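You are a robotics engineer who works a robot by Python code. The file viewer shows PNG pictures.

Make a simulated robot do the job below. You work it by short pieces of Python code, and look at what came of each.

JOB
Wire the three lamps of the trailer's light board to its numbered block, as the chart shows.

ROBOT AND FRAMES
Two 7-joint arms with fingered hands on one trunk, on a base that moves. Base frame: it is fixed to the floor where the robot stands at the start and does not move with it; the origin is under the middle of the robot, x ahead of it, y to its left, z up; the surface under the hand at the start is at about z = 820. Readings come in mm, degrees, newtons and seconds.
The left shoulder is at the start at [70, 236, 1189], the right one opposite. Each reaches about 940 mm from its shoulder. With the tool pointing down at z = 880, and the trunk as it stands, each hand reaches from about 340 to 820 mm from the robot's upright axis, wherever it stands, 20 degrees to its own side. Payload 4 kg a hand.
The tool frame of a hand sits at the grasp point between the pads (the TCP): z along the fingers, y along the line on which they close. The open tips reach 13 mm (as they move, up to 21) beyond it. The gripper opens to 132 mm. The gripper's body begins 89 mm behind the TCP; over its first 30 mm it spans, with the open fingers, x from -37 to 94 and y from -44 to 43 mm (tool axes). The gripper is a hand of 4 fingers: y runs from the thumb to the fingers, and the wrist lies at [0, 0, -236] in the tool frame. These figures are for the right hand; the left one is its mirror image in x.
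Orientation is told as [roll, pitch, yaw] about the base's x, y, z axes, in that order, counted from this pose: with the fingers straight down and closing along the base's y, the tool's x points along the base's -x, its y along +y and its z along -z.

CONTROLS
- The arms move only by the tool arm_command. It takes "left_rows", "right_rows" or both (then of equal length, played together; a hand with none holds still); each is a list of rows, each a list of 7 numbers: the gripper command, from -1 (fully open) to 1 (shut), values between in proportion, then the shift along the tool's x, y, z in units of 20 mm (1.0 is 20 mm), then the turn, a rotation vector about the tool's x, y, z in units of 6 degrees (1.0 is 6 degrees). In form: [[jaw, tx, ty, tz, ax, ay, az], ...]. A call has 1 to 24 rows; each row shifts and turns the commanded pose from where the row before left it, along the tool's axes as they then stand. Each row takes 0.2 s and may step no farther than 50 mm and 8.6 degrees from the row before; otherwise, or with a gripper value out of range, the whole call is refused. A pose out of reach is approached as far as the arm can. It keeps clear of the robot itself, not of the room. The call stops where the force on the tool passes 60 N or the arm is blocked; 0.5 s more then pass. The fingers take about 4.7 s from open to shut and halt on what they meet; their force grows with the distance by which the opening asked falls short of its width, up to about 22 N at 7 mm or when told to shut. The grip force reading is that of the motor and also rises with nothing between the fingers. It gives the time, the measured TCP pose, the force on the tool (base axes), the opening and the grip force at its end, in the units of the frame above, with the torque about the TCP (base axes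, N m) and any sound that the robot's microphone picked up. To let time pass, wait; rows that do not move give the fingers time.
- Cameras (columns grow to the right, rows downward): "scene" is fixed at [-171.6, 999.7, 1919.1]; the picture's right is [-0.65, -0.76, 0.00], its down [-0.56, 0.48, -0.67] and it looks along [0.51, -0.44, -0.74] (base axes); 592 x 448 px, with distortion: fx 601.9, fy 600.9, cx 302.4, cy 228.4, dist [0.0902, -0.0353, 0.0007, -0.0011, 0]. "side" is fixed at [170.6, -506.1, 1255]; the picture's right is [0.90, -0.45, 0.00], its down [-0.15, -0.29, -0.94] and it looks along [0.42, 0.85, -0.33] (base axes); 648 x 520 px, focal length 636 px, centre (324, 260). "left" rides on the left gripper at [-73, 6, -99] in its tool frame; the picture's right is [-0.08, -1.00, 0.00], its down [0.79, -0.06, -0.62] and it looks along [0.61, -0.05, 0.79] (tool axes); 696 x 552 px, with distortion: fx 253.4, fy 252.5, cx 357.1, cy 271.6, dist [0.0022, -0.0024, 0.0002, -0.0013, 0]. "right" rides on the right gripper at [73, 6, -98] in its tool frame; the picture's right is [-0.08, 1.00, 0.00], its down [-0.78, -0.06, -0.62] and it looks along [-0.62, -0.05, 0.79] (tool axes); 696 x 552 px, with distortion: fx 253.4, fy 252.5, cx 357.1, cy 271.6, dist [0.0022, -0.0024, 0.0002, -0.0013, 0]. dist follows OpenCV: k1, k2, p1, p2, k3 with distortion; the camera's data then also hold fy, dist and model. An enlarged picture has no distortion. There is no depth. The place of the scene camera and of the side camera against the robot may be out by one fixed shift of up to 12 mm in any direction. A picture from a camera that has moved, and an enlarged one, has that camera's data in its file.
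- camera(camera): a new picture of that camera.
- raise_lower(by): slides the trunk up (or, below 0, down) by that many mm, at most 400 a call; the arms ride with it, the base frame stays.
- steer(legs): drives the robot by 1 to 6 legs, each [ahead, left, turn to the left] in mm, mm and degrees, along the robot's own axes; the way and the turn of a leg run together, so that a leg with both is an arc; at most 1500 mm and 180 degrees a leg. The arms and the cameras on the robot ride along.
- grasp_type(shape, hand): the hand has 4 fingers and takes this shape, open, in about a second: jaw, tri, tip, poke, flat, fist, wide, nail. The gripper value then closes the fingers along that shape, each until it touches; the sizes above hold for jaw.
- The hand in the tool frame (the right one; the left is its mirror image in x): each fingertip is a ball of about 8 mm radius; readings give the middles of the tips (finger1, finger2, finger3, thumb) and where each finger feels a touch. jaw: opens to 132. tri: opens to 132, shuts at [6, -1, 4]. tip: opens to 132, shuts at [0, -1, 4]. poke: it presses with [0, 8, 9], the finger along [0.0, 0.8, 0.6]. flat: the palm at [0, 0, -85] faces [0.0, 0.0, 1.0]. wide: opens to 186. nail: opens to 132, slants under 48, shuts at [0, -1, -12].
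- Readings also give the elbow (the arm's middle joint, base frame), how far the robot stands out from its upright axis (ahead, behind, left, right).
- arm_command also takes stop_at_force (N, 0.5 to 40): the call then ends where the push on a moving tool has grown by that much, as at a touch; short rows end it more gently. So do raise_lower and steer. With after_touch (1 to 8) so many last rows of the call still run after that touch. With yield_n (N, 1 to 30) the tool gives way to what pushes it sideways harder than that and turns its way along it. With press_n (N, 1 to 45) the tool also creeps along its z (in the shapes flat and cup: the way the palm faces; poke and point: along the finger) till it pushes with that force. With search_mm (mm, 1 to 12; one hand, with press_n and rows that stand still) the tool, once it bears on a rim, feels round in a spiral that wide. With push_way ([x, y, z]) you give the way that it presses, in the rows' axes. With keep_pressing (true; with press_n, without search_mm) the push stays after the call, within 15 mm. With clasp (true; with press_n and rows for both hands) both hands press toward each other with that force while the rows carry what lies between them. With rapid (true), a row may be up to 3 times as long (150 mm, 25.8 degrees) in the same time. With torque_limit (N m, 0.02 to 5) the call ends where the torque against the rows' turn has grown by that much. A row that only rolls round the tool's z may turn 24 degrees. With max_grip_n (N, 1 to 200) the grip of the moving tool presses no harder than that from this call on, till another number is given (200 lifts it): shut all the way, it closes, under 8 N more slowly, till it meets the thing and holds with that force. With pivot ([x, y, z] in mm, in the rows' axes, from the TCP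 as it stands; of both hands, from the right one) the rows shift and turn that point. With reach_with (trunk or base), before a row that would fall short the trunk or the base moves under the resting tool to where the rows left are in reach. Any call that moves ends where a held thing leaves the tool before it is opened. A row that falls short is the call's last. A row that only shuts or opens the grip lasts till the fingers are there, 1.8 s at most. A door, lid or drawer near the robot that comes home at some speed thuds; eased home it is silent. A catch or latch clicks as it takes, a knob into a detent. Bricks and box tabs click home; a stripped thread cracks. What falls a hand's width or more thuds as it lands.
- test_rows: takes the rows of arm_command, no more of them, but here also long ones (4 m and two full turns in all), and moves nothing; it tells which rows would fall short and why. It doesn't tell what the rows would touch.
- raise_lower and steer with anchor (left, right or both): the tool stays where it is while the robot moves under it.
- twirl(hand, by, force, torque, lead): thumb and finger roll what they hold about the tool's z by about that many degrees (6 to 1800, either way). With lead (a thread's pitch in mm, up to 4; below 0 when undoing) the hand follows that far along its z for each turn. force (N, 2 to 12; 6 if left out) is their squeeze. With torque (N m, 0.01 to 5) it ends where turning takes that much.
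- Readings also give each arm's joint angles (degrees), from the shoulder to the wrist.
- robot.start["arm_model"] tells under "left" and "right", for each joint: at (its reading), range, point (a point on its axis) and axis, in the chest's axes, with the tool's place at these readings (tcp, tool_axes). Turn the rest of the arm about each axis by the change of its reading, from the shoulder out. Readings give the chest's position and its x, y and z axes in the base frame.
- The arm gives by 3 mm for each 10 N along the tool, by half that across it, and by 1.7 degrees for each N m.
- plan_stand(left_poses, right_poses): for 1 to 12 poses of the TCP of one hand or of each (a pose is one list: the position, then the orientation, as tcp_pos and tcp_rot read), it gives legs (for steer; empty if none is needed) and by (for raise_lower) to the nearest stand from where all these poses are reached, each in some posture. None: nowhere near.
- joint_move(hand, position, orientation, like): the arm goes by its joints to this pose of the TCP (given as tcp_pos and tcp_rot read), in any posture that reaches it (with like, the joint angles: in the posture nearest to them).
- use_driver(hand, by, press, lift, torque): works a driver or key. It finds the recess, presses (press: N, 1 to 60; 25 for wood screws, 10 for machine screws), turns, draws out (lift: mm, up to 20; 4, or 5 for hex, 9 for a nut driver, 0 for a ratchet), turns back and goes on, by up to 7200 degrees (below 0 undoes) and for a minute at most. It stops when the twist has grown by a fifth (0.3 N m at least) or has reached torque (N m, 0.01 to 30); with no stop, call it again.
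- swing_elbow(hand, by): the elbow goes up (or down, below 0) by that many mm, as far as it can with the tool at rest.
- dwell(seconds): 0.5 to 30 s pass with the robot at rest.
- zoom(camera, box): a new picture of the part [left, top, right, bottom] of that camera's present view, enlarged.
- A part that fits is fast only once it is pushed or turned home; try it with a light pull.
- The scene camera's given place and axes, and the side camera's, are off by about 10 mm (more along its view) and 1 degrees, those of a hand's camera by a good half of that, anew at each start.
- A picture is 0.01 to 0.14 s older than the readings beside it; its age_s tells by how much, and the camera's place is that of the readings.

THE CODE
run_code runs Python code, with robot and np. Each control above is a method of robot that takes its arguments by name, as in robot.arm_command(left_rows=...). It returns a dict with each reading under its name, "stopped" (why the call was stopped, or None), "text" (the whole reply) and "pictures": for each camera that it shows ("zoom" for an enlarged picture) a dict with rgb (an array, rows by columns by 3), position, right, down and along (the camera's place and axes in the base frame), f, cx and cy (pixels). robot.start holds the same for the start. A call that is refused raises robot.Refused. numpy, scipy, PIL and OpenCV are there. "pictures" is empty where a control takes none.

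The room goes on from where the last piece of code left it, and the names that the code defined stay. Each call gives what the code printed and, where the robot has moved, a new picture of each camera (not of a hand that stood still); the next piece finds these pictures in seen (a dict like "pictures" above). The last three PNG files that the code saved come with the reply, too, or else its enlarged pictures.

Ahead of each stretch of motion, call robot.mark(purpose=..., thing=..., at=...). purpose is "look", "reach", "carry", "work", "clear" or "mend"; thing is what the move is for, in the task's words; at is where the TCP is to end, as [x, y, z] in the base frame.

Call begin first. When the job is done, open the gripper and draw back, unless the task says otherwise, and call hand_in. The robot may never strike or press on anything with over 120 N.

Request:
begin()

```text
The code runs in /workdir/runs/start0.
clock: 0.0
left_tcp_pos: [411.1, 380.4, 1210.4]
left_tcp_rot: [-0.1, 0.1, 0.0]
left_force: [-0.3, 0.3, 0.2]
left_torque: [-0.02, 0.01, 0.02]
left_opening: 131.9
left_finger_force: 0.0
left_shape: jaw
left_fingertips: [[-23.2, 74.3, 5.5], [-0.1, 74.5, 4.4], [22.8, 74.6, 5.0], [0.8, -75.0, 4.5]]
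left_joint angles: [-2.0, 146.6, 18.9, 104.4, -82.7, 57.5, -150.3]
left_elbow: [106.0, 419.6, 1482.3]
right_tcp_pos: [484.3, 41.0, 1130.8]
right_tcp_rot: [-0.1, 0.1, 0.0]
right_force: [0.8, 0.1, 0.3]
right_torque: [-0.04, -0.02, -0.03]
right_opening: 132.1
right_finger_force: 0.1
right_shape: jaw
right_fingertips: [[22.2, 73.6, 5.1], [0.7, 73.5, 5.6], [-23.5, 73.9, 5.7], [-0.2, -74.9, 3.6]]
right_joint angles: [133.7, 1.5, -104.4, 83.1, -83.7, 44.8, 78.5]
right_elbow: [329.4, -212.2, 1425.2]
trunk travel left (down, up): [-668.0, 272.0]
robot x, y, heading: [-2.1, 1.6, 0.1]
stands out: [534.0, 288.0, 501.0, 298.0]
chest position: [3.2, 1.9, 1187.9]
chest axes: [[1.0, 0.0, -0.0029], [0.0, 1.0, -0.0014], [0.0029, 0.0014, 1.0]]
at 0 s; pictures: scene, right, left, side
```

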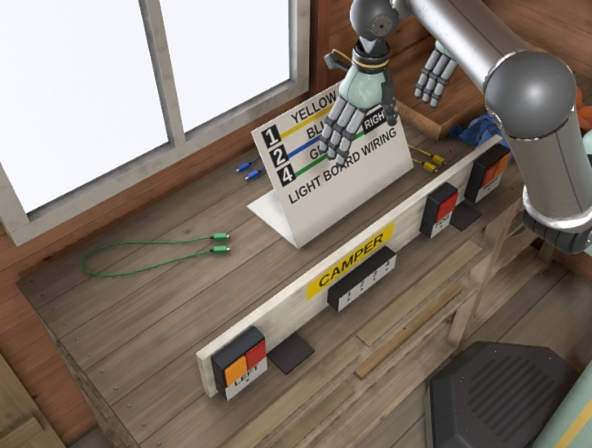

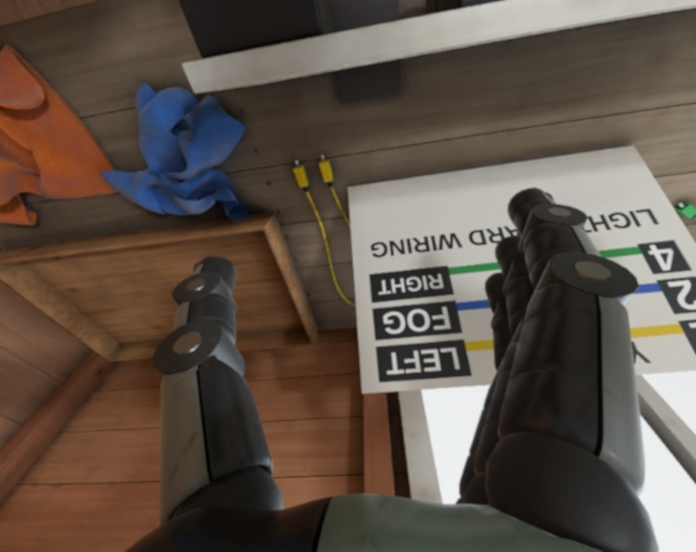

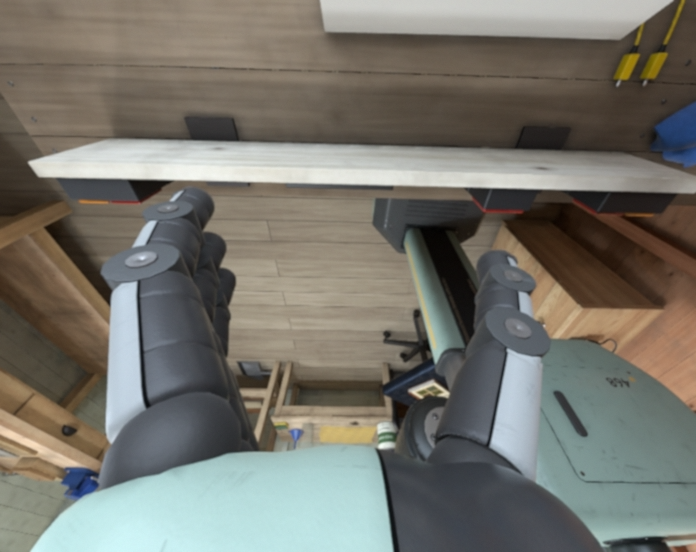

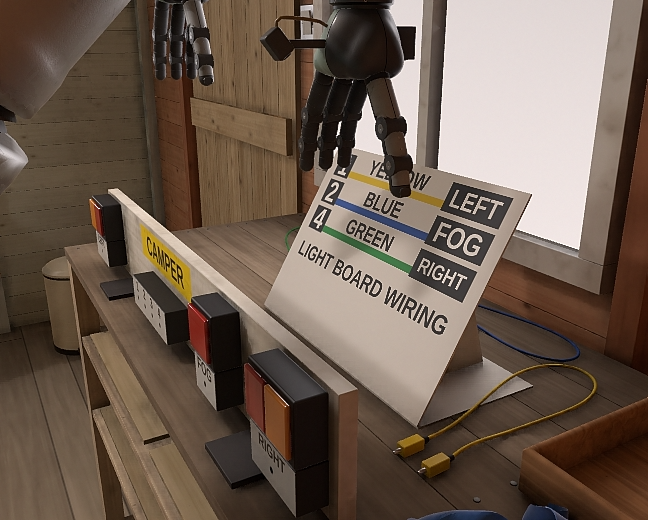

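```python
from PIL import Image
import cv2, json
print(robot.start.keys())
for k,v in robot.start['pictures'].items():
    print(k,{a:(b if a!='rgb' else b.shape) for a,b in v.items()})
print(robot.start['arm_model'])
def Z(cam,box,name=None):
    r=robot.zoom(camera=cam,box=box)
    p=r['pictures']['zoom']
    if name: Image.fromarray(p['rgb']).save(name)
    return p
z1=Z('scene',[190,310,290,410],'z1.png')
z2=Z('scene',[310,220,410,320],'z2.png')
z3=Z('scene',[410,130,530,250],'z3.png')
print({a:(b if a!='rgb' else b.shape) for a,b in z1.items()})
```

```text
dict_keys(['stopped', 'text', 'clock', 'left_tcp_pos', 'left_tcp_rot', 'left_force', 'left_torque', 'left_opening', 'left_finger_force', 'left_shape', 'left_fingertips', 'left_joint angles', 'left_elbow', 'right_tcp_pos', 'right_tcp_rot', 'right_force', 'right_torque', 'right_opening', 'right_finger_force', 'right_shape', 'right_fingertips', 'right_joint angles', 'right_elbow', 'trunk travel left (down, up)', 'robot x, y, heading', 'stands out', 'chest position', 'chest axes', 'pictures', 'arm_model'])
scene {'position': array([-171.6,  999.7, 1919.1]), 'right': array([-0.6526, -0.7577,  0.    ]), 'down': array([-0.5623,  0.4844, -0.6702]), 'along': array([ 0.5078, -0.4374, -0.7422]), 'f': 601.9, 'cx': 302.4, 'cy': 228.4, 'fy': 600.9, 'dist': array([ 0.0902, -0.0353,  0.0007, -0.0011,  0.    ]), 'model': 'radial', 'age_s': 0.111, 'rgb': (448, 592, 3)}
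right {'position': array([ 411.6,   46.4, 1229.1]), 'right': array([ 0.0757,  0.9971, -0.0011]), 'down': array([ 0.7859, -0.0589,  0.6155]), 'along': array([ 0.6137, -0.0474, -0.7881]), 'f': 253.4, 'cx': 357.1, 'cy': 271.6, 'fy': 252.5, 'dist': array([ 0.0022, -0.0024,  0.0002, -0.0013,  0.    ]), 'model': 'radial', 'age_s': 0.113, 'rgb': (552, 696, 3)}
left {'position': array([ 484.7,  387.3, 1309.7]), 'right': array([ 0.0779, -0.997 , -0.0014]), 'down': array([-0.785 , -0.0622,  0.6164]), 'along': array([-0.6146, -0.047 , -0.7875]), 'f': 253.4, 'cx': 357.1, 'cy': 271.6, 'fy': 252.5, 'dist': array([ 0.0022, -0.0024,  0.0002, -0.0013,  0.    ]), 'model': 'radial', 'age_s': 0.106, 'rgb': (552, 696, 3)}
side {'position': array([ 170.6, -506.1, 1255. ]), 'right': array([ 0.8951, -0.4458,  0.    ]), 'down': array([-0.1466, -0.2943, -0.9444]), 'along': array([ 0.421 ,  0.8454, -0.3288]), 'f': 635.6, 'cx': 324.0, 'cy': 260.0, 'age_s': 0.109, 'rgb': (520, 648, 3)}
{'left': {'at': [-2.03, 146.57, 18.95, 104.39, -82.73, 57.48, -150.26], 'range': [[-66.0, 170.0], [-23.0, 147.0], [-147.0, 147.0], [2.0, 144.0], [-84.0, 84.0], [-115.0, 115.0], [-172.0, 172.0]], 'point': [[66.6, 160.5, 0.7], [66.6, 233.8, 0.8], [69.4, 291.1, 87.8], [105.9, 416.3, 295.4], [370.4, 319.0, 303.9], [403.4, 376.5, 262.0], [403.7, 376.6, 207.0]], 'axis': [[0.0, -1.0, -0.0014], [0.9995, 0.0001, -0.0326], [-0.0272, -0.5498, -0.8349], [0.3075, 0.7901, -0.5303], [-0.2627, -0.4652, -0.8454], [-0.8683, 0.496, -0.0031], [-0.0047, -0.0019, 1.0]], 'slides': [False, False, False, False, False, False, False], 'tcp': [404.5, 377.0, 25.6], 'tool_axes': [[-1.0, -0.0001, -0.0047], [-0.0001, 1.0, 0.0019], [0.0047, 0.0019, -1.0]]}, 'right': {'at': [133.74, 1.47, -104.36, 83.08, -83.67, 44.77, 78.46], 'range': [[-66.0, 170.0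], [-23.0, 147.0], [-147.0, 147.0], [2.0, 144.0], [-84.0, 84.0], [-115.0, 115.0], [-172.0, 172.0]], 'point': [[66.6, -164.0, 0.2], [66.6, -237.2, 0.1], [141.7, -240.0, 72.4], [322.8, -216.1, 235.9], [421.6, 48.0, 236.9], [476.1, 37.0, 181.5], [476.3, 37.1, 126.5]], 'axis': [[0.0, -1.0, -0.0014], [0.6934, 0.001, -0.7206], [0.7203, -0.0266, 0.6931], [-0.6672, 0.247, 0.7028], [0.6922, -0.1431, 0.7074], [0.2001, 0.9798, 0.0025], [0.0048, 0.0015, -1.0]], 'slides': [False, False, False, False, False, False, False], 'tcp': [477.2, 37.4, -54.9], 'tool_axes': [[-1.0, 0.0, -0.0048], [0.0, 1.0, 0.0015], [0.0048, 0.0015, -1.0]]}}
{'position': array([-171.6,  999.7, 1919.1]), 'right': array([-0.6526, -0.7577,  0.    ]), 'down': array([-0.5623,  0.4844, -0.6702]), 'along': array([ 0.5078, -0.4374, -0.7422]), 'f': 2735.5, 'cx': 577.7, 'cy': -369.5, 'age_s': 0.111, 'rgb': (450, 592, 3)}
at 0 s; pictures: z1.png, z2.png, z3.png
```

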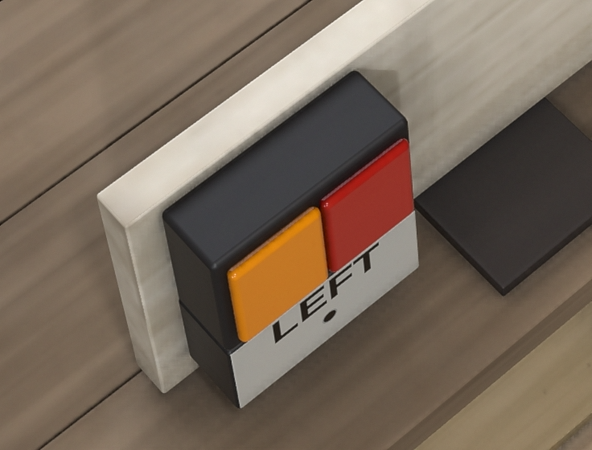

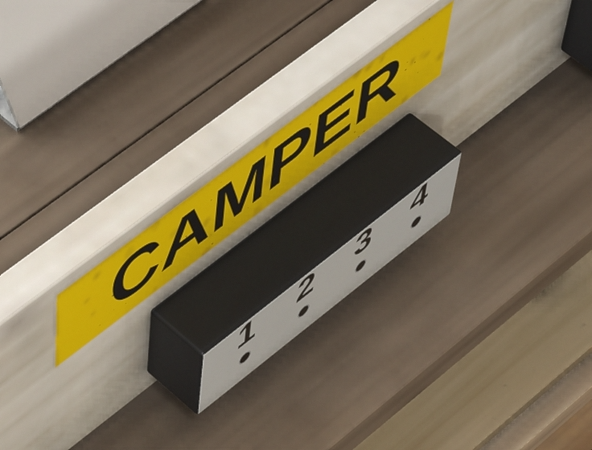

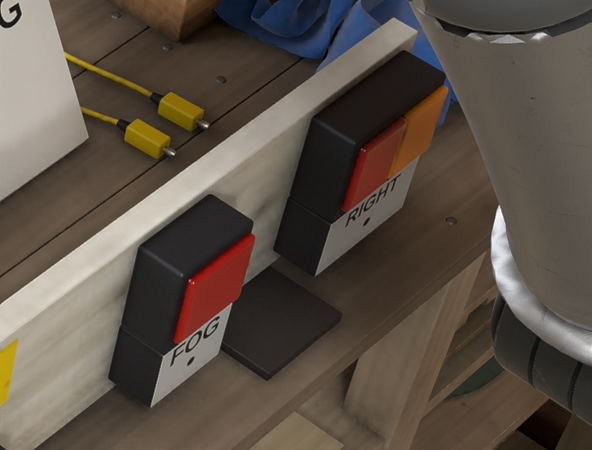

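```python
z1=Z('side',[260,130,560,370],'z1.png')
z2=Z('scene',[70,190,250,320],'z2.png')
z3=Z('scene',[215,110,335,210],'z3.png')
```

```text
at 0 s; pictures: z1.png, z2.png, z3.png
```

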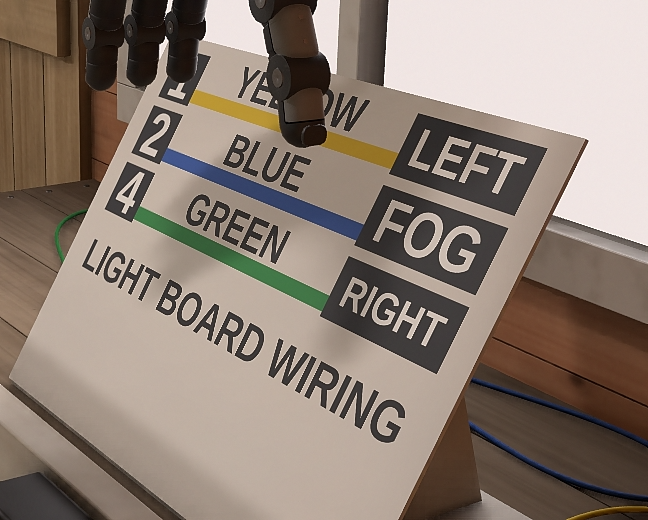

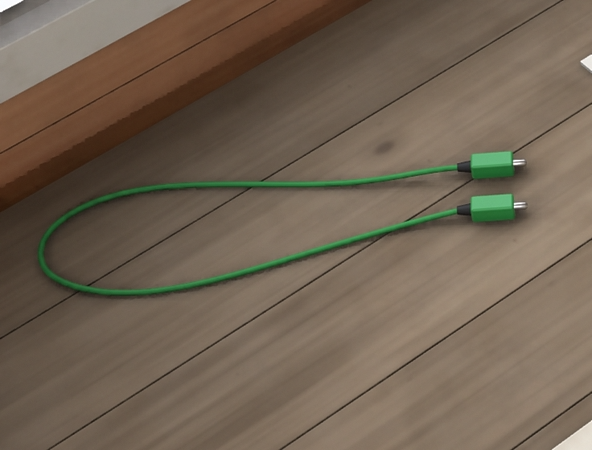

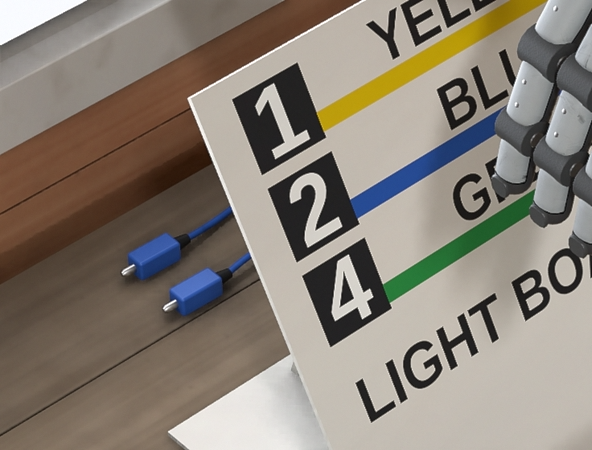

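```python
z1=Z('side',[375,410,485,500],'z1.png')
z2=Z('side',[440,270,620,420],'z2.png')
z3=Z('side',[70,180,290,380],'z3.png')
```

```text
at 0 s; pictures: z1.png, z2.png, z3.png
```

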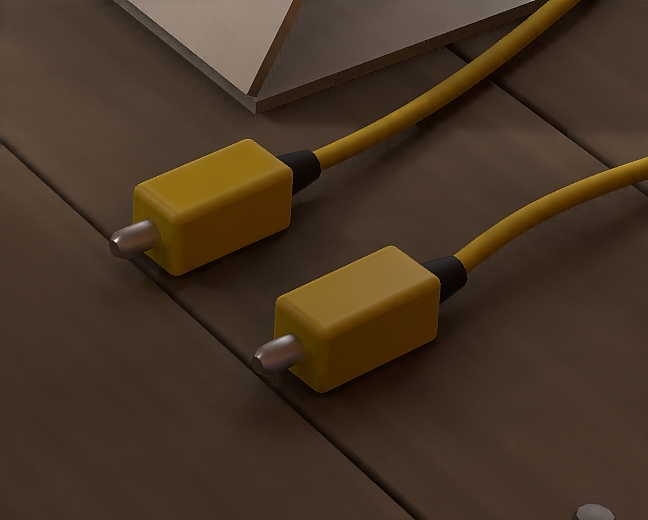

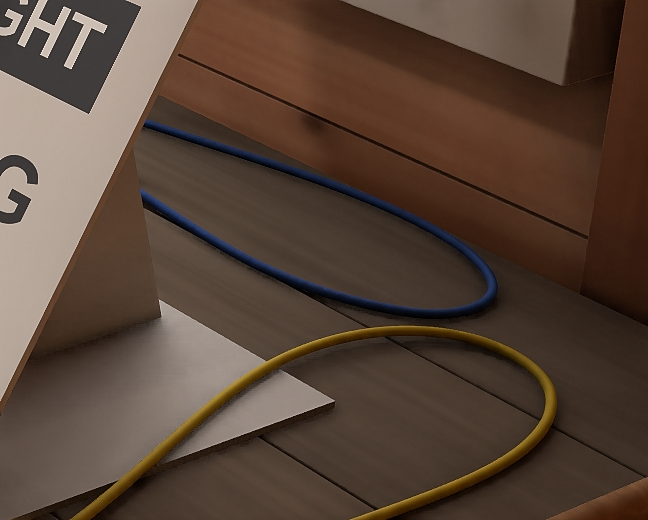

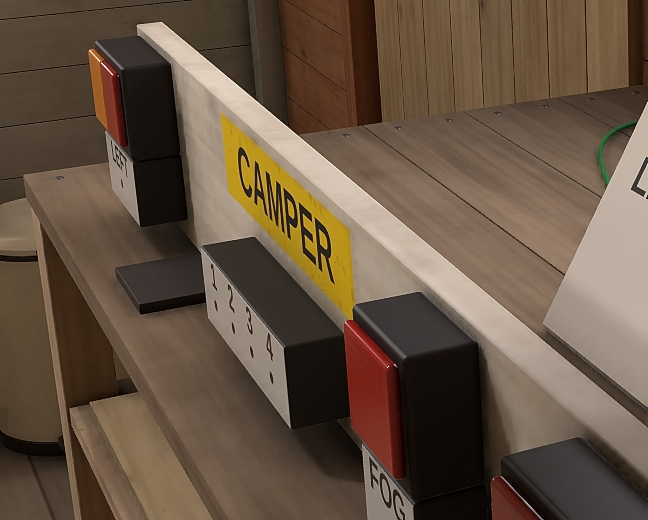

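```python
from scipy.spatial.transform import Rotation as Rot
def ray(p,uv):
    u,v=uv
    if 'dist' in p and p['dist'] is not None:
        K=np.array([[p['f'],0,p['cx']],[0,p.get('fy',p['f']),p['cy']],[0,0,1]])
        x,y=cv2.undistortPoints(np.array([[[u,v]]],float),K,np.array(p['dist'],float))[0,0]
    else:
        x=(u-p['cx'])/p['f']; y=(v-p['cy'])/p.get('fy',p['f'])
    d=x*np.array(p['right'])+y*np.array(p['down'])+np.array(p['along'])
    return np.array(p['position'],float), d/np.linalg.norm(d)
def onz(p,uv,z):
    o,d=ray(p,uv); return o+d*(z-o[2])/d[2]
def onx(p,uv,x):
    o,d=ray(p,uv); return o+d*(x-o[0])/d[0]
def tri(*obs):
    A=np.zeros((3,3));b=np.zeros(3);rs=[]
    for p,uv in obs:
        o,d=ray(p,uv);M=np.eye(3)-np.outer(d,d);A+=M;b+=M@o;rs.append((o,M))
    X=np.linalg.solve(A,b)
    return X.round(1),[round(float(np.linalg.norm(M@(X-o))),1) for o,M in rs]
def proj(p,X):
    v=np.array(X,float)-p['position']
    c=np.array([v@p['right'],v@p['down'],v@p['along']])
    if 'dist' in p:
        K=np.array([[p['f'],0,p['cx']],[0,p.get('fy',p['f']),p['cy']],[0,0,1]])
        return cv2.projectPoints(c[None],np.zeros(3),np.zeros(3),K,np.array(p['dist'],float))[0][0,0]
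    return np.array([p['cx']+p['f']*c[0]/c[2],p['cy']+p['f']*c[1]/c[2]])
S0=robot.start['pictures']
sd_blk=Z('side',[115,260,215,340],'z1.png')
sd_fog=Z('side',[170,340,270,420],'z2.png')
sd_right=Z('side',[230,420,355,520],'z3.png')
```

```text
at 0 s; pictures: z1.png, z2.png, z3.png
```

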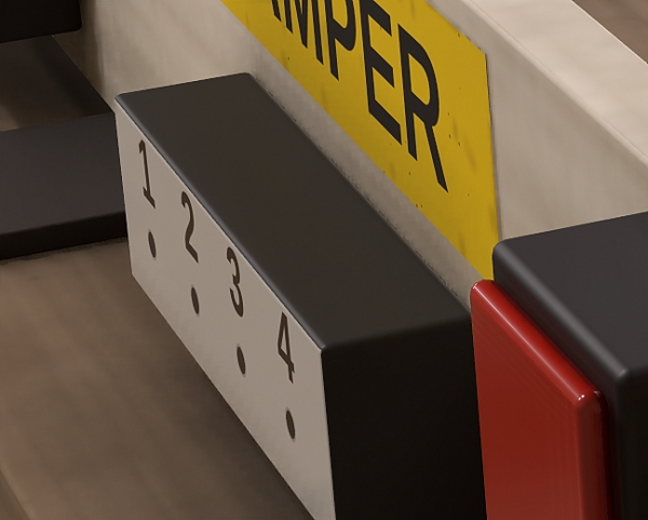

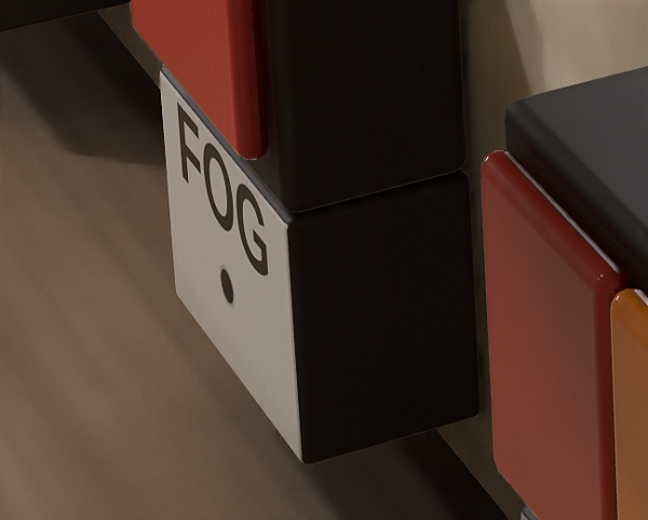

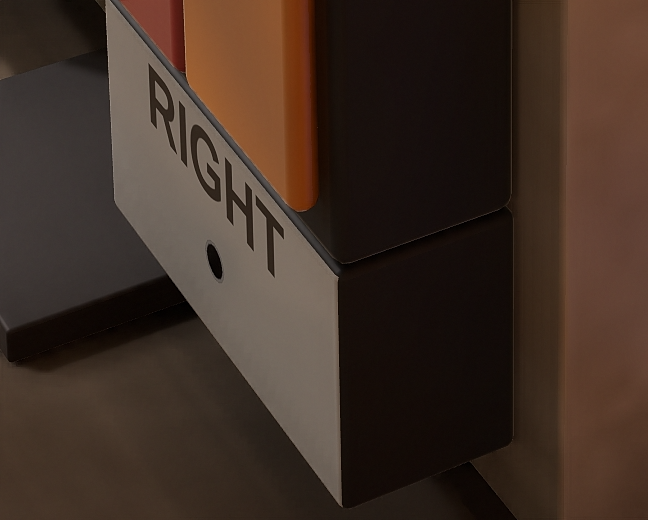

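```python
sc_left=Z('scene',[190,310,290,410])
sc_blk=Z('scene',[310,220,410,320])
sc_fr=Z('scene',[410,130,530,250])
sd_y=Z('side',[375,410,485,500])
sd_all=Z('side',[70,180,290,380])
sc_g=Z('scene',[70,190,250,320])
sc_b=Z('scene',[215,110,335,210])
sd_chart=Z('side',[260,130,560,370])
print('1',tri((sc_blk,(245,357)),(sd_blk,(152,245))))
print('2',tri((sc_blk,(303,311)),(sd_blk,(195,301))))
print('3',tri((sc_blk,(360.5,266)),(sd_blk,(241,360))))
print('4',tri((sc_blk,(415.5,222)),(sd_blk,(291,425))))
print('FOG',tri((sc_fr,(191,361)),(sd_fog,(227,285))))
print('RIGHT',tri((sc_fr,(366.5,221.5)),(sd_right,(215,261))))
print('LEFT',tri((sc_left,(329.5,316)),(sd_all,(122,183))))
print('ytip1',tri((sc_fr,(174,154)),(sd_y,(115,246))))
print('ytip2',tri((sc_fr,(207,126)),(sd_y,(258,362))))
print('chart corner',tri((sc_fr,(88,141)),(sd_y,(256,110))))
for n,uv in dict(g1tip=(525,162),g1rear=(472,165),g2tip=(526,205),g2rear=(472,208),loop=(40,250)).items(): print(n,onz(sc_g,uv,829).round())
for n,uv in dict(b1tip=(123,273),b1rear=(178,243),b2tip=(165,309),b2rear=(220,277)).items(): print(n,onz(sc_b,uv,829).round())
print('chart TL',tri((sc_b,(189,98)),(sd_chart,(172,37))))
for n,uv in dict(tbl_backleft=(15,280),tblfl=(118,448),chartFL=(298,247),chartBL=(247,205),chartFR=(414,165),wall=(130,220),wall2=(235,163)).items(): print(n,onz(S0['scene'],uv,820).round())
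print('board top L front',tri((sc_left,(128,226)),(sd_all,(137,25))))
print('board top L back',tri((sc_left,(98,196)),(sd_all,(162,22))))
print('board top R back',tri((sc_fr,(394,18)),(S0['side'],(358,390))))
print('board top R front',tri((sc_fr,(417,32)),(S0['side'],(339,395))))
```

```text
1 (array([322.9, 442.8, 875.2]), [3.0, 3.0])
2 (array([324.7, 403.4, 875.2]), [2.6, 2.6])
3 (array([326.2, 363.7, 875.5]), [2.0, 2.0])
4 (array([328.1, 324.1, 875.4]), [1.7, 1.7])
FOG (array([335.8, 135.8, 877.1]), [0.4, 0.4])
RIGHT (array([343.3, -46.5, 878.8]), [2.3, 2.3])
LEFT (array([310.8, 716.5, 875. ]), [5.8, 5.8])
ytip1 (array([488. , -33.3, 843.8]), [0.1, 0.1])
ytip2 (array([491.9, -72.9, 844.4]), [0.3, 0.3])
chart corner (array([540. ,  -2.8, 838.5]), [0.2, 0.2])
g1tip [669. 506. 829.]
g1rear [692. 536. 829.]
g2tip [636. 529. 829.]
g2rear [658. 560. 829.]
loop [823. 809. 829.]
b1tip [846. 355. 829.]
b1rear [846. 314. 829.]
b2tip [805. 354. 829.]
b2rear [806. 313. 829.]
chart TL (array([ 666.2,  419.4, 1093.6]), [8.4, 8.4])
tbl_backleft [883. 942. 820.]
tblfl [390. 959. 820.]
chartFL [542. 399. 820.]
chartBL [733. 406. 820.]
chartFR [559. -29. 820.]
wall [880. 656. 820.]
wall2 [882. 334. 820.]
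board top L front (array([342.9, 780.7, 978. ]), [6.7, 6.7])
board top L back (array([361.3, 782.2, 978.2]), [6.6, 6.6])
board top R back (array([ 397.9, -109.3,  982. ]), [1.7, 1.7])
board top R front (array([ 380. , -109.3,  982. ]), [2.1, 2.1])
at 0 s; pictures: 019_zoom.png, 020_zoom.png, 021_zoom.png
```

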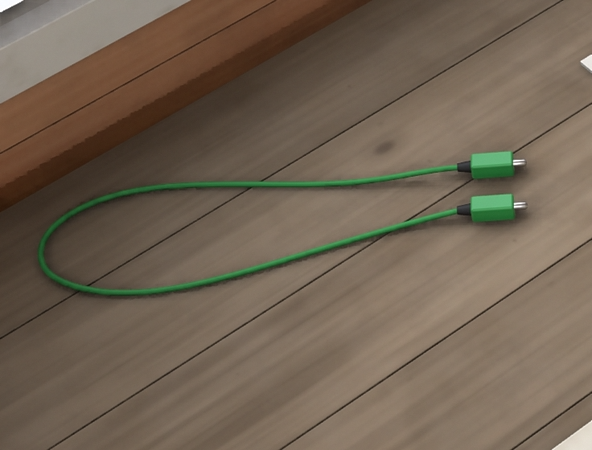

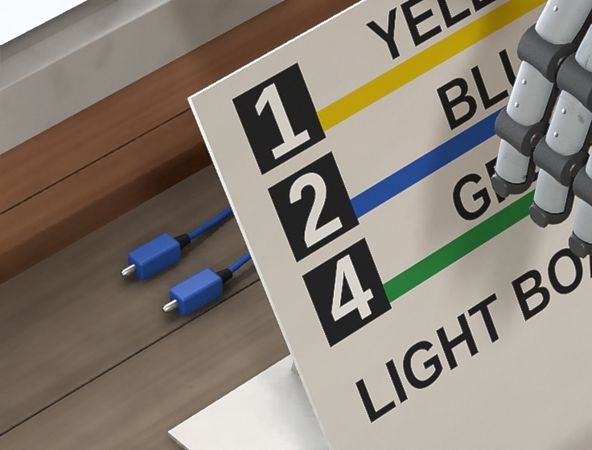

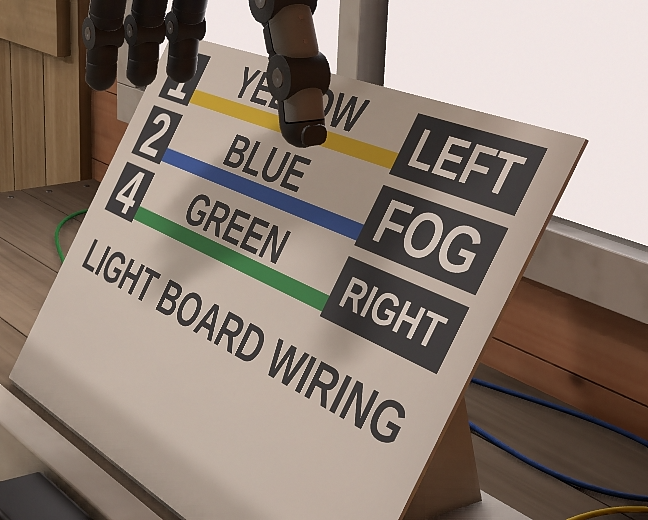

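```python
r_y=Z('right',[260,125,380,220],'z1.png')
l_y=Z('left',[580,10,696,102],'z2.png')
r_bd=Z('right',[160,0,420,206],'z3.png')
```

```text
at 0 s; pictures: z1.png, z2.png, z3.png
```

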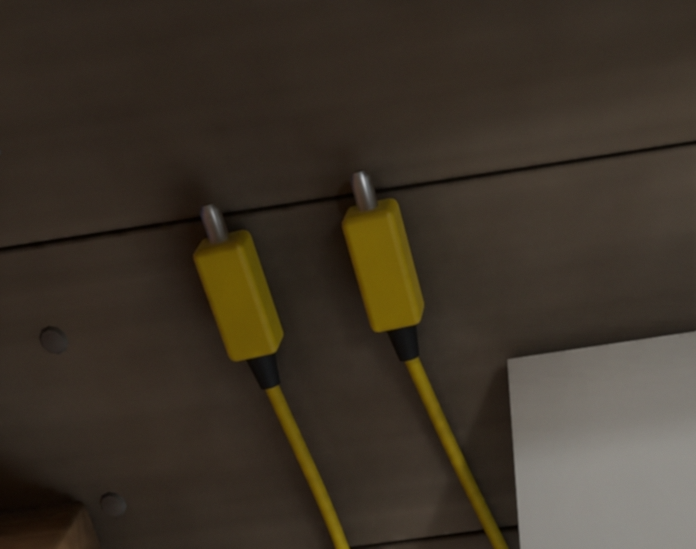

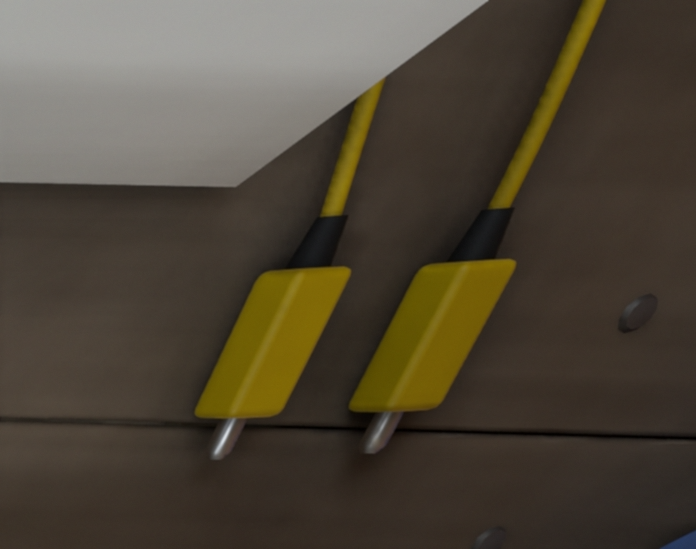

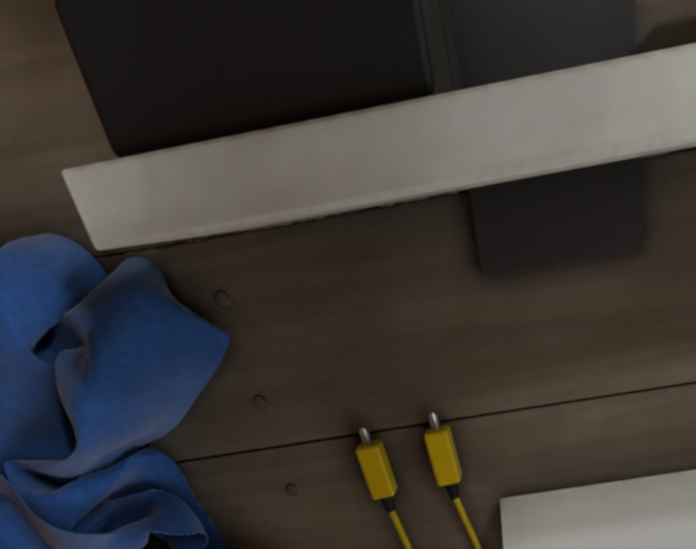

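```python
sd_rh=Z('side',[240,0,500,210],'z1.png')
sd_lh=Z('side',[125,0,245,96],'z2.png')
sc_h=Z('scene',[300,30,480,175],'z3.png')
```

```text
at 0 s; pictures: z1.png, z2.png, z3.png
```

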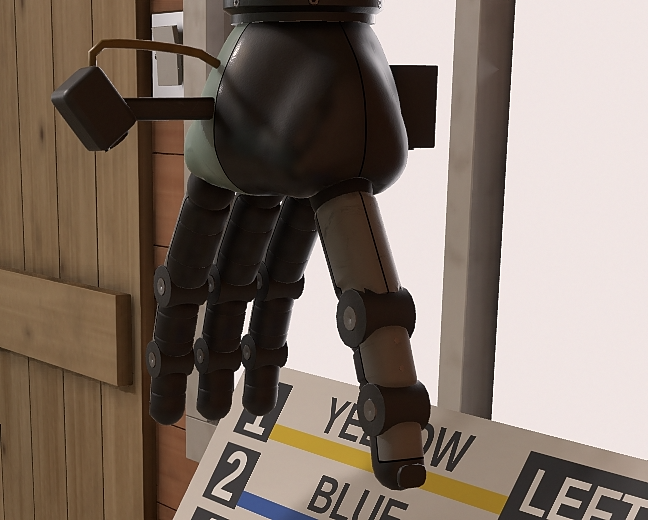

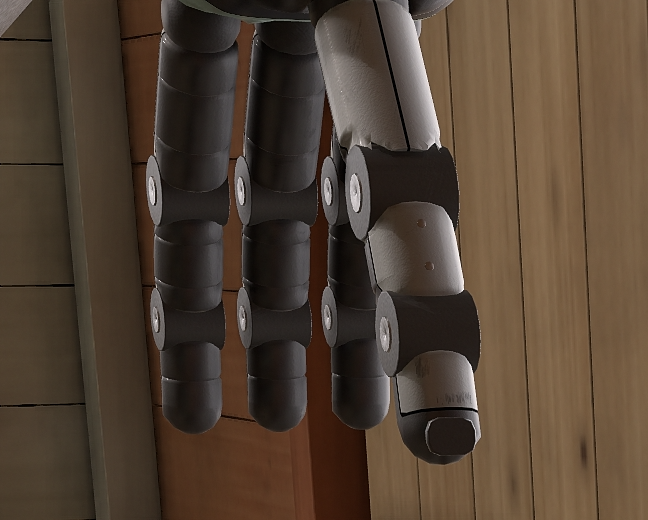

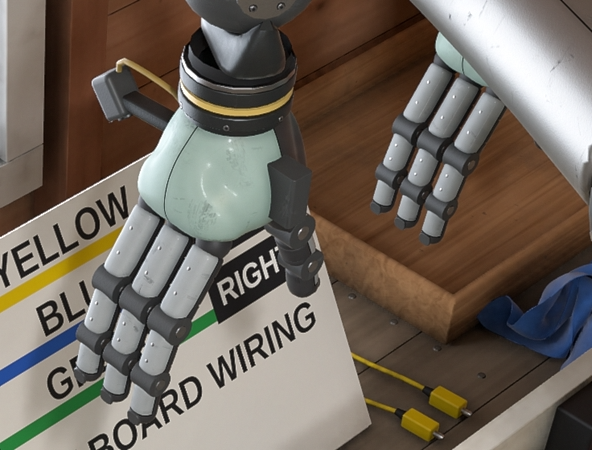

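```python
l_bl=Z('left',[0,100,150,219],'z1.png')
l_ch=Z('left',[170,0,370,158],'z2.png')
r_g=Z('right',[580,130,696,222],'z3.png')
```

```text
at 0 s; pictures: z1.png, z2.png, z3.png
```

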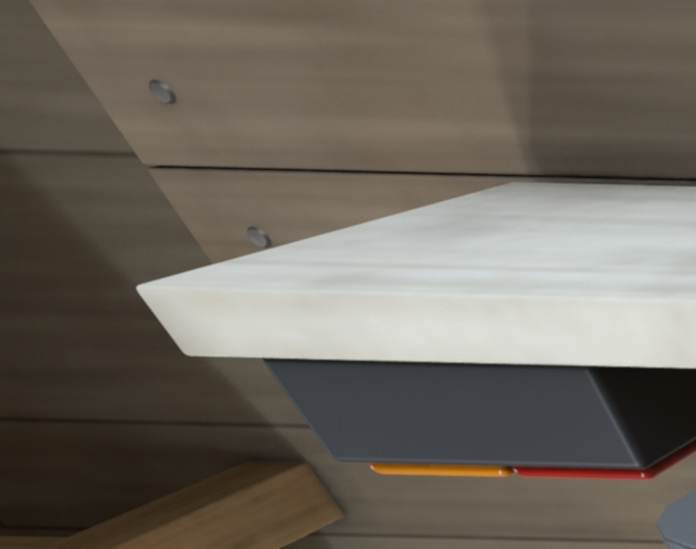

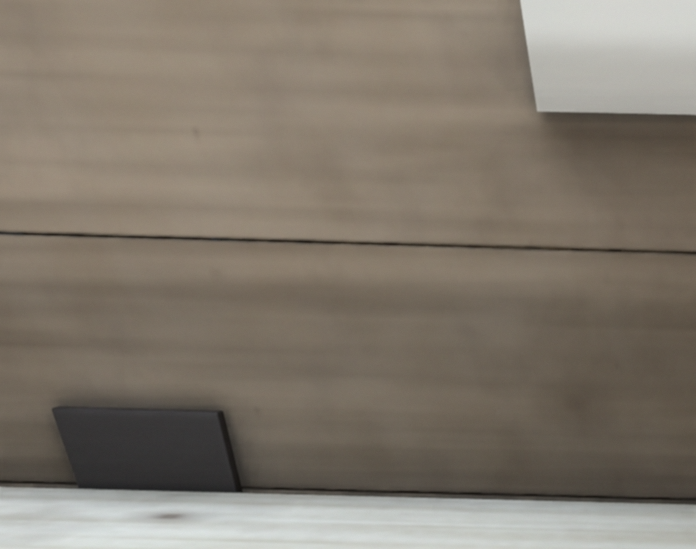

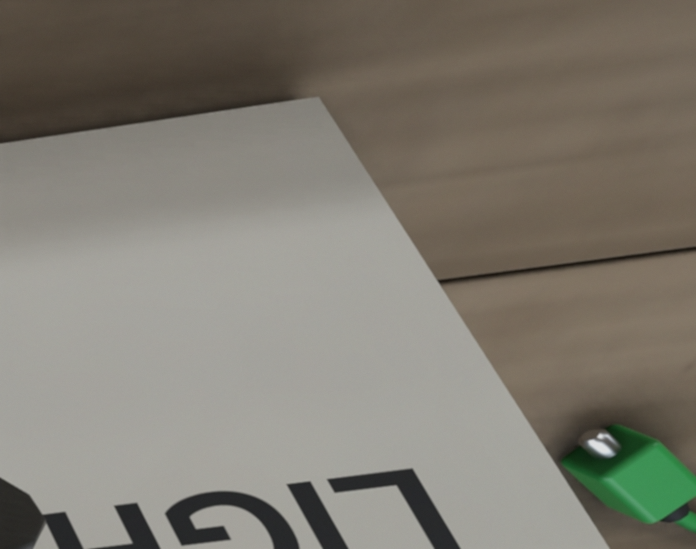

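```python
sc_ch=Z('scene',[200,170,330,270],'z1.png')
r_ch=Z('right',[290,270,470,412],'z2.png')
sc_tb=Z('scene',[0,240,270,448],'z3.png')
```

```text
at 0 s; pictures: z1.png, z2.png, z3.png
```

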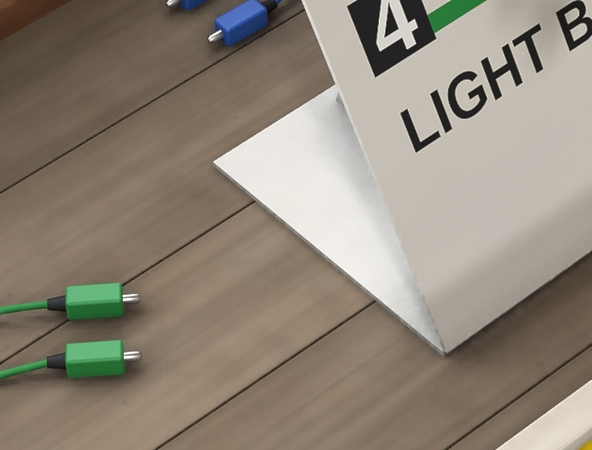

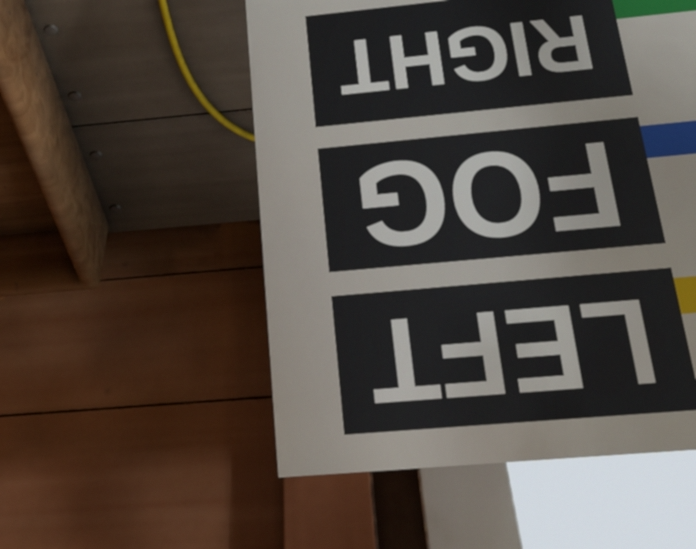

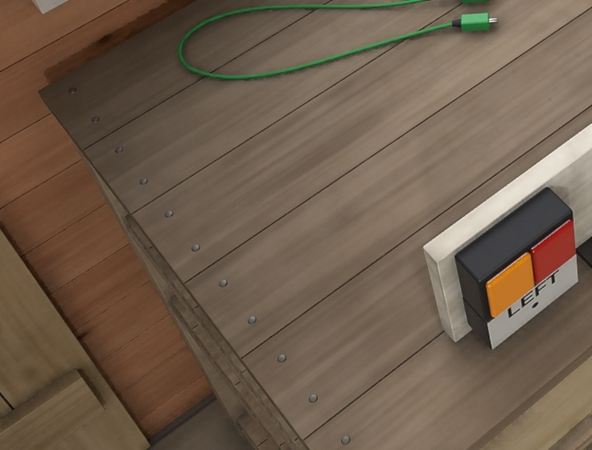

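```python
from scipy.optimize import least_squares
R0=np.diag([-1.,1,-1])
def rpy2R(rpy): return Rot.from_euler('xyz',rpy,degrees=True).as_matrix()@R0
def R2rpy(R): return Rot.from_matrix(R@R0.T).as_euler('xyz',degrees=True)
def tool2base(st,h,pt): return np.array(st[h+'_tcp_pos'])+rpy2R(st[h+'_tcp_rot'])@np.array(pt,float)
CAMS=['scene','side','left','right']
corr={c:np.zeros(6) for c in CAMS}
def fix(cam,p,c=None):
    c=corr[cam] if c is None else c
    M=np.array([p['right'],p['down'],p['along']],float).T
    U,_,Vt=np.linalg.svd(M);M=U@Vt
    q=dict(p);q['position']=np.array(p['position'],float)+M@c[:3]
    M2=M@Rot.from_rotvec(np.radians(c[3:])).as_matrix()
    q['right'],q['down'],q['along']=M2.T
    return q
OBS=[];KNOWN={}
def ob(name,*l):
    for cam,p,uv in l: OBS.append((name,cam,{k:v for k,v in p.items() if k!='rgb'},np.array(uv,float)))
ob('s1',('scene',sc_blk,(245,357)),('side',sd_blk,(152,245)))
ob('s2',('scene',sc_blk,(303,311)),('side',sd_blk,(195,301)))
ob('s3',('scene',sc_blk,(360.5,266)),('side',sd_blk,(241,360)))
ob('s4',('scene',sc_blk,(415.5,222)),('side',sd_blk,(291,425)))
ob('sF',('scene',sc_fr,(191,361)),('side',sd_fog,(227,285)))
ob('sR',('scene',sc_fr,(366.5,221.5)),('side',sd_right,(215,261)))
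ob('sL',('scene',sc_left,(329.5,316)),('side',sd_all,(122,183)))
ob('y1tip',('scene',sc_fr,(174,154)),('side',sd_y,(115,246)),('right',r_y,(361,175)),('left',l_y,(217,456)))
ob('y2tip',('scene',sc_fr,(207,126)),('side',sd_y,(258,362)),('right',r_y,(209,208)),('left',l_y,(370,449)))
ob('y1boot',('scene',sc_fr,(119,123)),('side',sd_y,(316,161)),('right',r_y,(410,359)),('left',l_y,(334,215)))
ob('y2boot',('scene',sc_fr,(152,96)),('side',sd_y,(461,267)),('right',r_y,(271,387)),('left',l_y,(500,208)))
ob('chFR',('scene',sc_fr,(88,141)),('side',sd_y,(255,99)),('right',r_y,(508,359)),('left',l_y,(236,187)))
ob('chFL',('scene',sc_ch,(445,352)),('right',r_g,(319,97)),('left',l_ch,(537,111)),('side',sd_chart,(9,379)))
ob('chTL',('scene',sc_b,(190,98)),('side',sd_rh,(243,364)))
ob('chTR',('side',sd_chart,(585,138)),('right',r_ch,(279,477)))
ob('lblL',('side',sd_chart,(547,148)),('right',r_ch,(345,434)))
ob('lblR',('side',sd_chart,(440,374)),('right',r_ch,(306,17)))
ob('lblR2',('side',sd_chart,(349,258)),('right',r_ch,(632,95)),('scene',sc_h,(205,273)))
ob('bLF',('scene',sc_left,(128,226)),('side',sd_all,(137,25)),('left',l_bl,(187,355)))
ob('bLB',('scene',sc_left,(98,196)),('side',sd_all,(162,22)),('left',l_bl,(136,288)))
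ob('bRB',('scene',sc_fr,(394,18)),('side',S0['side'],(358,390)),('right',r_bd,(97,251)))
ob('bRF',('scene',sc_fr,(417,32)),('side',S0['side'],(339,395)),('right',r_bd,(62,171)))
ob('nailR',('scene',sc_fr,(221.5,79)),('side',sd_y,(595,513)),('right',r_y,(53,339)),('left',l_y,(638,312)))
ob('nailL1',('scene',sc_tb,(281.5,357.5)),('left',l_bl,(161,91)))
ob('nailL2',('scene',sc_tb,(313,398)),('left',l_bl,(258,236)))
ob('g2tip',('scene',sc_ch,(141,355)),('right',r_g,(590,438)))
st=robot.start
for nm,h,pt,l in [('rf1','right',[23,74,5],[('side',sd_rh,(167,408)),('scene',sc_h,(381,204))]),
                  ('rf2','right',[0,74,5],[('side',sd_rh,(213,404)),('scene',sc_h,(405,219))]),
                  ('rf3','right',[-23,74,5],[('side',sd_rh,(259,400)),('scene',sc_h,(430,235))]),
                  ('rth','right',[0,-75,4],[('side',sd_rh,(395,468))]),
                  ('lf3','left',[23,74,5],[('side',sd_lh,(191,405)),('scene',sc_h,(140,411))]),
                  ('lf2','left',[0,74,5],[('side',sd_lh,(277,403)),('scene',sc_h,(114,391))]),
                  ('lf1','left',[-23,74,5],[('side',sd_lh,(360,401)),('scene',sc_h,(88,370))]),
                  ('lth','left',[0,-75,4],[('side',sd_lh,(437,427)),('scene',sc_h,(304,282))])]:
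    KNOWN[nm]=(tool2base(st,h,pt),1.5); ob(nm,*l)
def BA(verbose=True,extra=None):
    names=sorted({o[0] for o in OBS})
    X0=[]
    for n in names:
        if n in KNOWN: X0.append(KNOWN[n][0])
        else: X0.append(tri(*[(fix(o[1],o[2]),o[3]) for o in OBS if o[0]==n])[0])
    idx={n:i for i,n in enumerate(names)}
    pre=[]
    for n,cam,p,uv in OBS:
        q=fix(cam,p,np.zeros(6));o,d=ray(q,uv);M=np.array([q['right'],q['down'],q['along']]).T
        dc=M.T@d;a=np.cross(dc,[0,1,0]);a/=np.linalg.norm(a);b=np.cross(dc,a)
        pre.append((idx[n],CAMS.index(cam),o,M,a,b,1.2/p['f']))
    I=np.array([q[0] for q in pre]);C=np.array([q[1] for q in pre]);O=np.array([q[2] for q in pre]);MM=np.array([q[3] for q in pre]);A=np.array([q[4] for q in pre]);B=np.array([q[5] for q in pre]);SG=np.array([q[6] for q in pre])
    def res(x,raw=False):
        cs=x[:24].reshape(4,6);X=x[24:].reshape(-1,3)
        Rs=Rot.from_rotvec(np.radians(cs[:,3:])).as_matrix()
        v=np.einsum('nji,nj->ni',MM,X[I]-O)-cs[C,:3]
        v=np.einsum('nji,nj->ni',Rs[C],v)
        e=np.stack([(v*A).sum(1),(v*B).sum(1)],1)
        if raw: return e
        s=np.sqrt((SG*np.linalg.norm(v,axis=1))**2+0.4**2)
        r=[(e/s[:,None]).ravel()]
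        for i,c in enumerate(CAMS):
            r.append(cs[i]/(np.array([10,10,14,.8,.8,.8]) if i<2 else np.array([4,4,5,.45,.45,.45])))
        for n,(P,s_) in KNOWN.items():
            if n in idx: r.append((X[idx[n]]-P)/s_)
        if extra: r.append(np.array(extra({n:X[i] for n,i in idx.items()})))
        return np.concatenate(r)
    sol=least_squares(res,np.concatenate([np.concatenate([corr[c] for c in CAMS]),np.array(X0).ravel()]),loss='soft_l1',f_scale=2)
    for i,c in enumerate(CAMS): corr[c]=sol.x[6*i:6*i+6]
    P={n:sol.x[24+3*i:27+3*i] for n,i in idx.items()}
    if verbose:
        for c in CAMS: print(c,corr[c].round(2))
        e=res(sol.x,True)
        for n in names: print(n,P[n].round(1),[(o[1][:2],round(float(np.linalg.norm(e[k])),1)) for k,o in enumerate(OBS) if o[0]==n])
    return P
np.set_printoptions(suppress=True,precision=3,linewidth=160)
P=BA()
```

```text
scene [-14.06   7.53  10.78  -0.42   0.04  -1.92]
side [ 7.35 -1.64  6.6  -0.07 -0.43  0.31]
left [ 7.87 10.04 -0.56  0.44 -0.22 -0.17]
right [-2.05 -0.08 -0.11  0.05 -0.65 -0.04]
bLB [357.1 796.1 973.5] [('sc', 0.9), ('si', 0.5), ('le', 1.0)]
bLF [338.7 794.3 973.7] [('sc', 0.7), ('si', 0.1), ('le', 0.9)]
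bRB [412.4 -93.  973.7] [('sc', 0.3), ('si', 0.9), ('ri', 0.2)]
bRF [393.4 -93.6 974.3] [('sc', 0.8), ('si', 0.4), ('ri', 0.3)]
chFL [522.9 429.8 828.5] [('sc', 0.5), ('ri', 0.6), ('le', 1.8), ('si', 0.5)]
chFR [550.6  13.8 830.1] [('sc', 2.6), ('si', 0.7), ('ri', 0.5), ('le', 0.7)]
chTL [ 669.9  442.9 1083.8] [('sc', 1.3), ('si', 2.3)]
chTR [ 699.    25.1 1086.5] [('si', 0.1), ('ri', 0.0)]
g2tip [618.7 553.7 829.2] [('sc', 0.8), ('ri', 0.7)]
lblL [ 692.5   45.4 1077.5] [('si', 0.0), ('ri', 0.0)]
lblR [626.3  40.3 960.5] [('si', 0.5), ('ri', 0.3)]
lblR2 [638.5 144.9 995.2] [('si', 1.0), ('ri', 0.0), ('sc', 2.0)]
lf1 [ 433.6  454.4 1205.1] [('si', 0.3), ('sc', 0.8)]
lf2 [ 410.9  454.6 1205.2] [('si', 0.3), ('sc', 0.8)]
lf3 [ 388.2  454.9 1205.6] [('si', 0.1), ('sc', 0.2)]
lth [ 411.7  304.3 1206.8] [('si', 0.1), ('sc', 0.6)]
nailL1 [386.4 890.1 853.5] [('sc', 35.3), ('le', 1.9)]
nailL2 [339.6 887.6 852.5] [('sc', 34.8), ('le', 1.9)]
nailR [ 536.2 -110.3  827.5] [('sc', 0.5), ('si', 0.2), ('ri', 0.3), ('le', 0.7)]
rf1 [ 465.   119.4 1125.4] [('si', 1.1), ('sc', 36.4)]
rf2 [ 485.1  116.2 1125.2] [('si', 0.2), ('sc', 0.7)]
rf3 [ 503.1  108.8 1125.8] [('si', 1.1), ('sc', 33.7)]
rth [ 484.   -33.8 1126.8] [('si', 0.1)]
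s1 [323.3 456.8 870.5] [('sc', 0.1), ('si', 0.1)]
s2 [325.8 417.6 870.3] [('sc', 0.1), ('si', 0.1)]
s3 [328.2 378.  870.5] [('sc', 0.0), ('si', 0.0)]
s4 [330.8 338.5 870.3] [('sc', 0.1), ('si', 0.0)]
sF [342.1 150.2 871.1] [('sc', 0.1), ('si', 0.0)]
sL [306.2 728.4 871.2] [('sc', 0.1), ('si', 0.4)]
sR [353.2 -33.  871.6] [('sc', 0.4), ('si', 0.1)]
y1boot [547.2 -12.5 833.1] [('sc', 1.3), ('si', 0.3), ('ri', 0.2), ('le', 0.2)]
y1tip [499.2 -17.8 833.2] [('sc', 0.4), ('si', 0.4), ('ri', 0.4), ('le', 0.1)]
y2boot [551.7 -52.  833.4] [('sc', 1.0), ('si', 0.3), ('ri', 0.2), ('le', 0.4)]
y2tip [503.9 -57.8 833.3] [('sc', 0.8), ('si', 0.4), ('ri', 0.5), ('le', 0.4)]
at 0 s; pictures: none, as the robot has not moved
```

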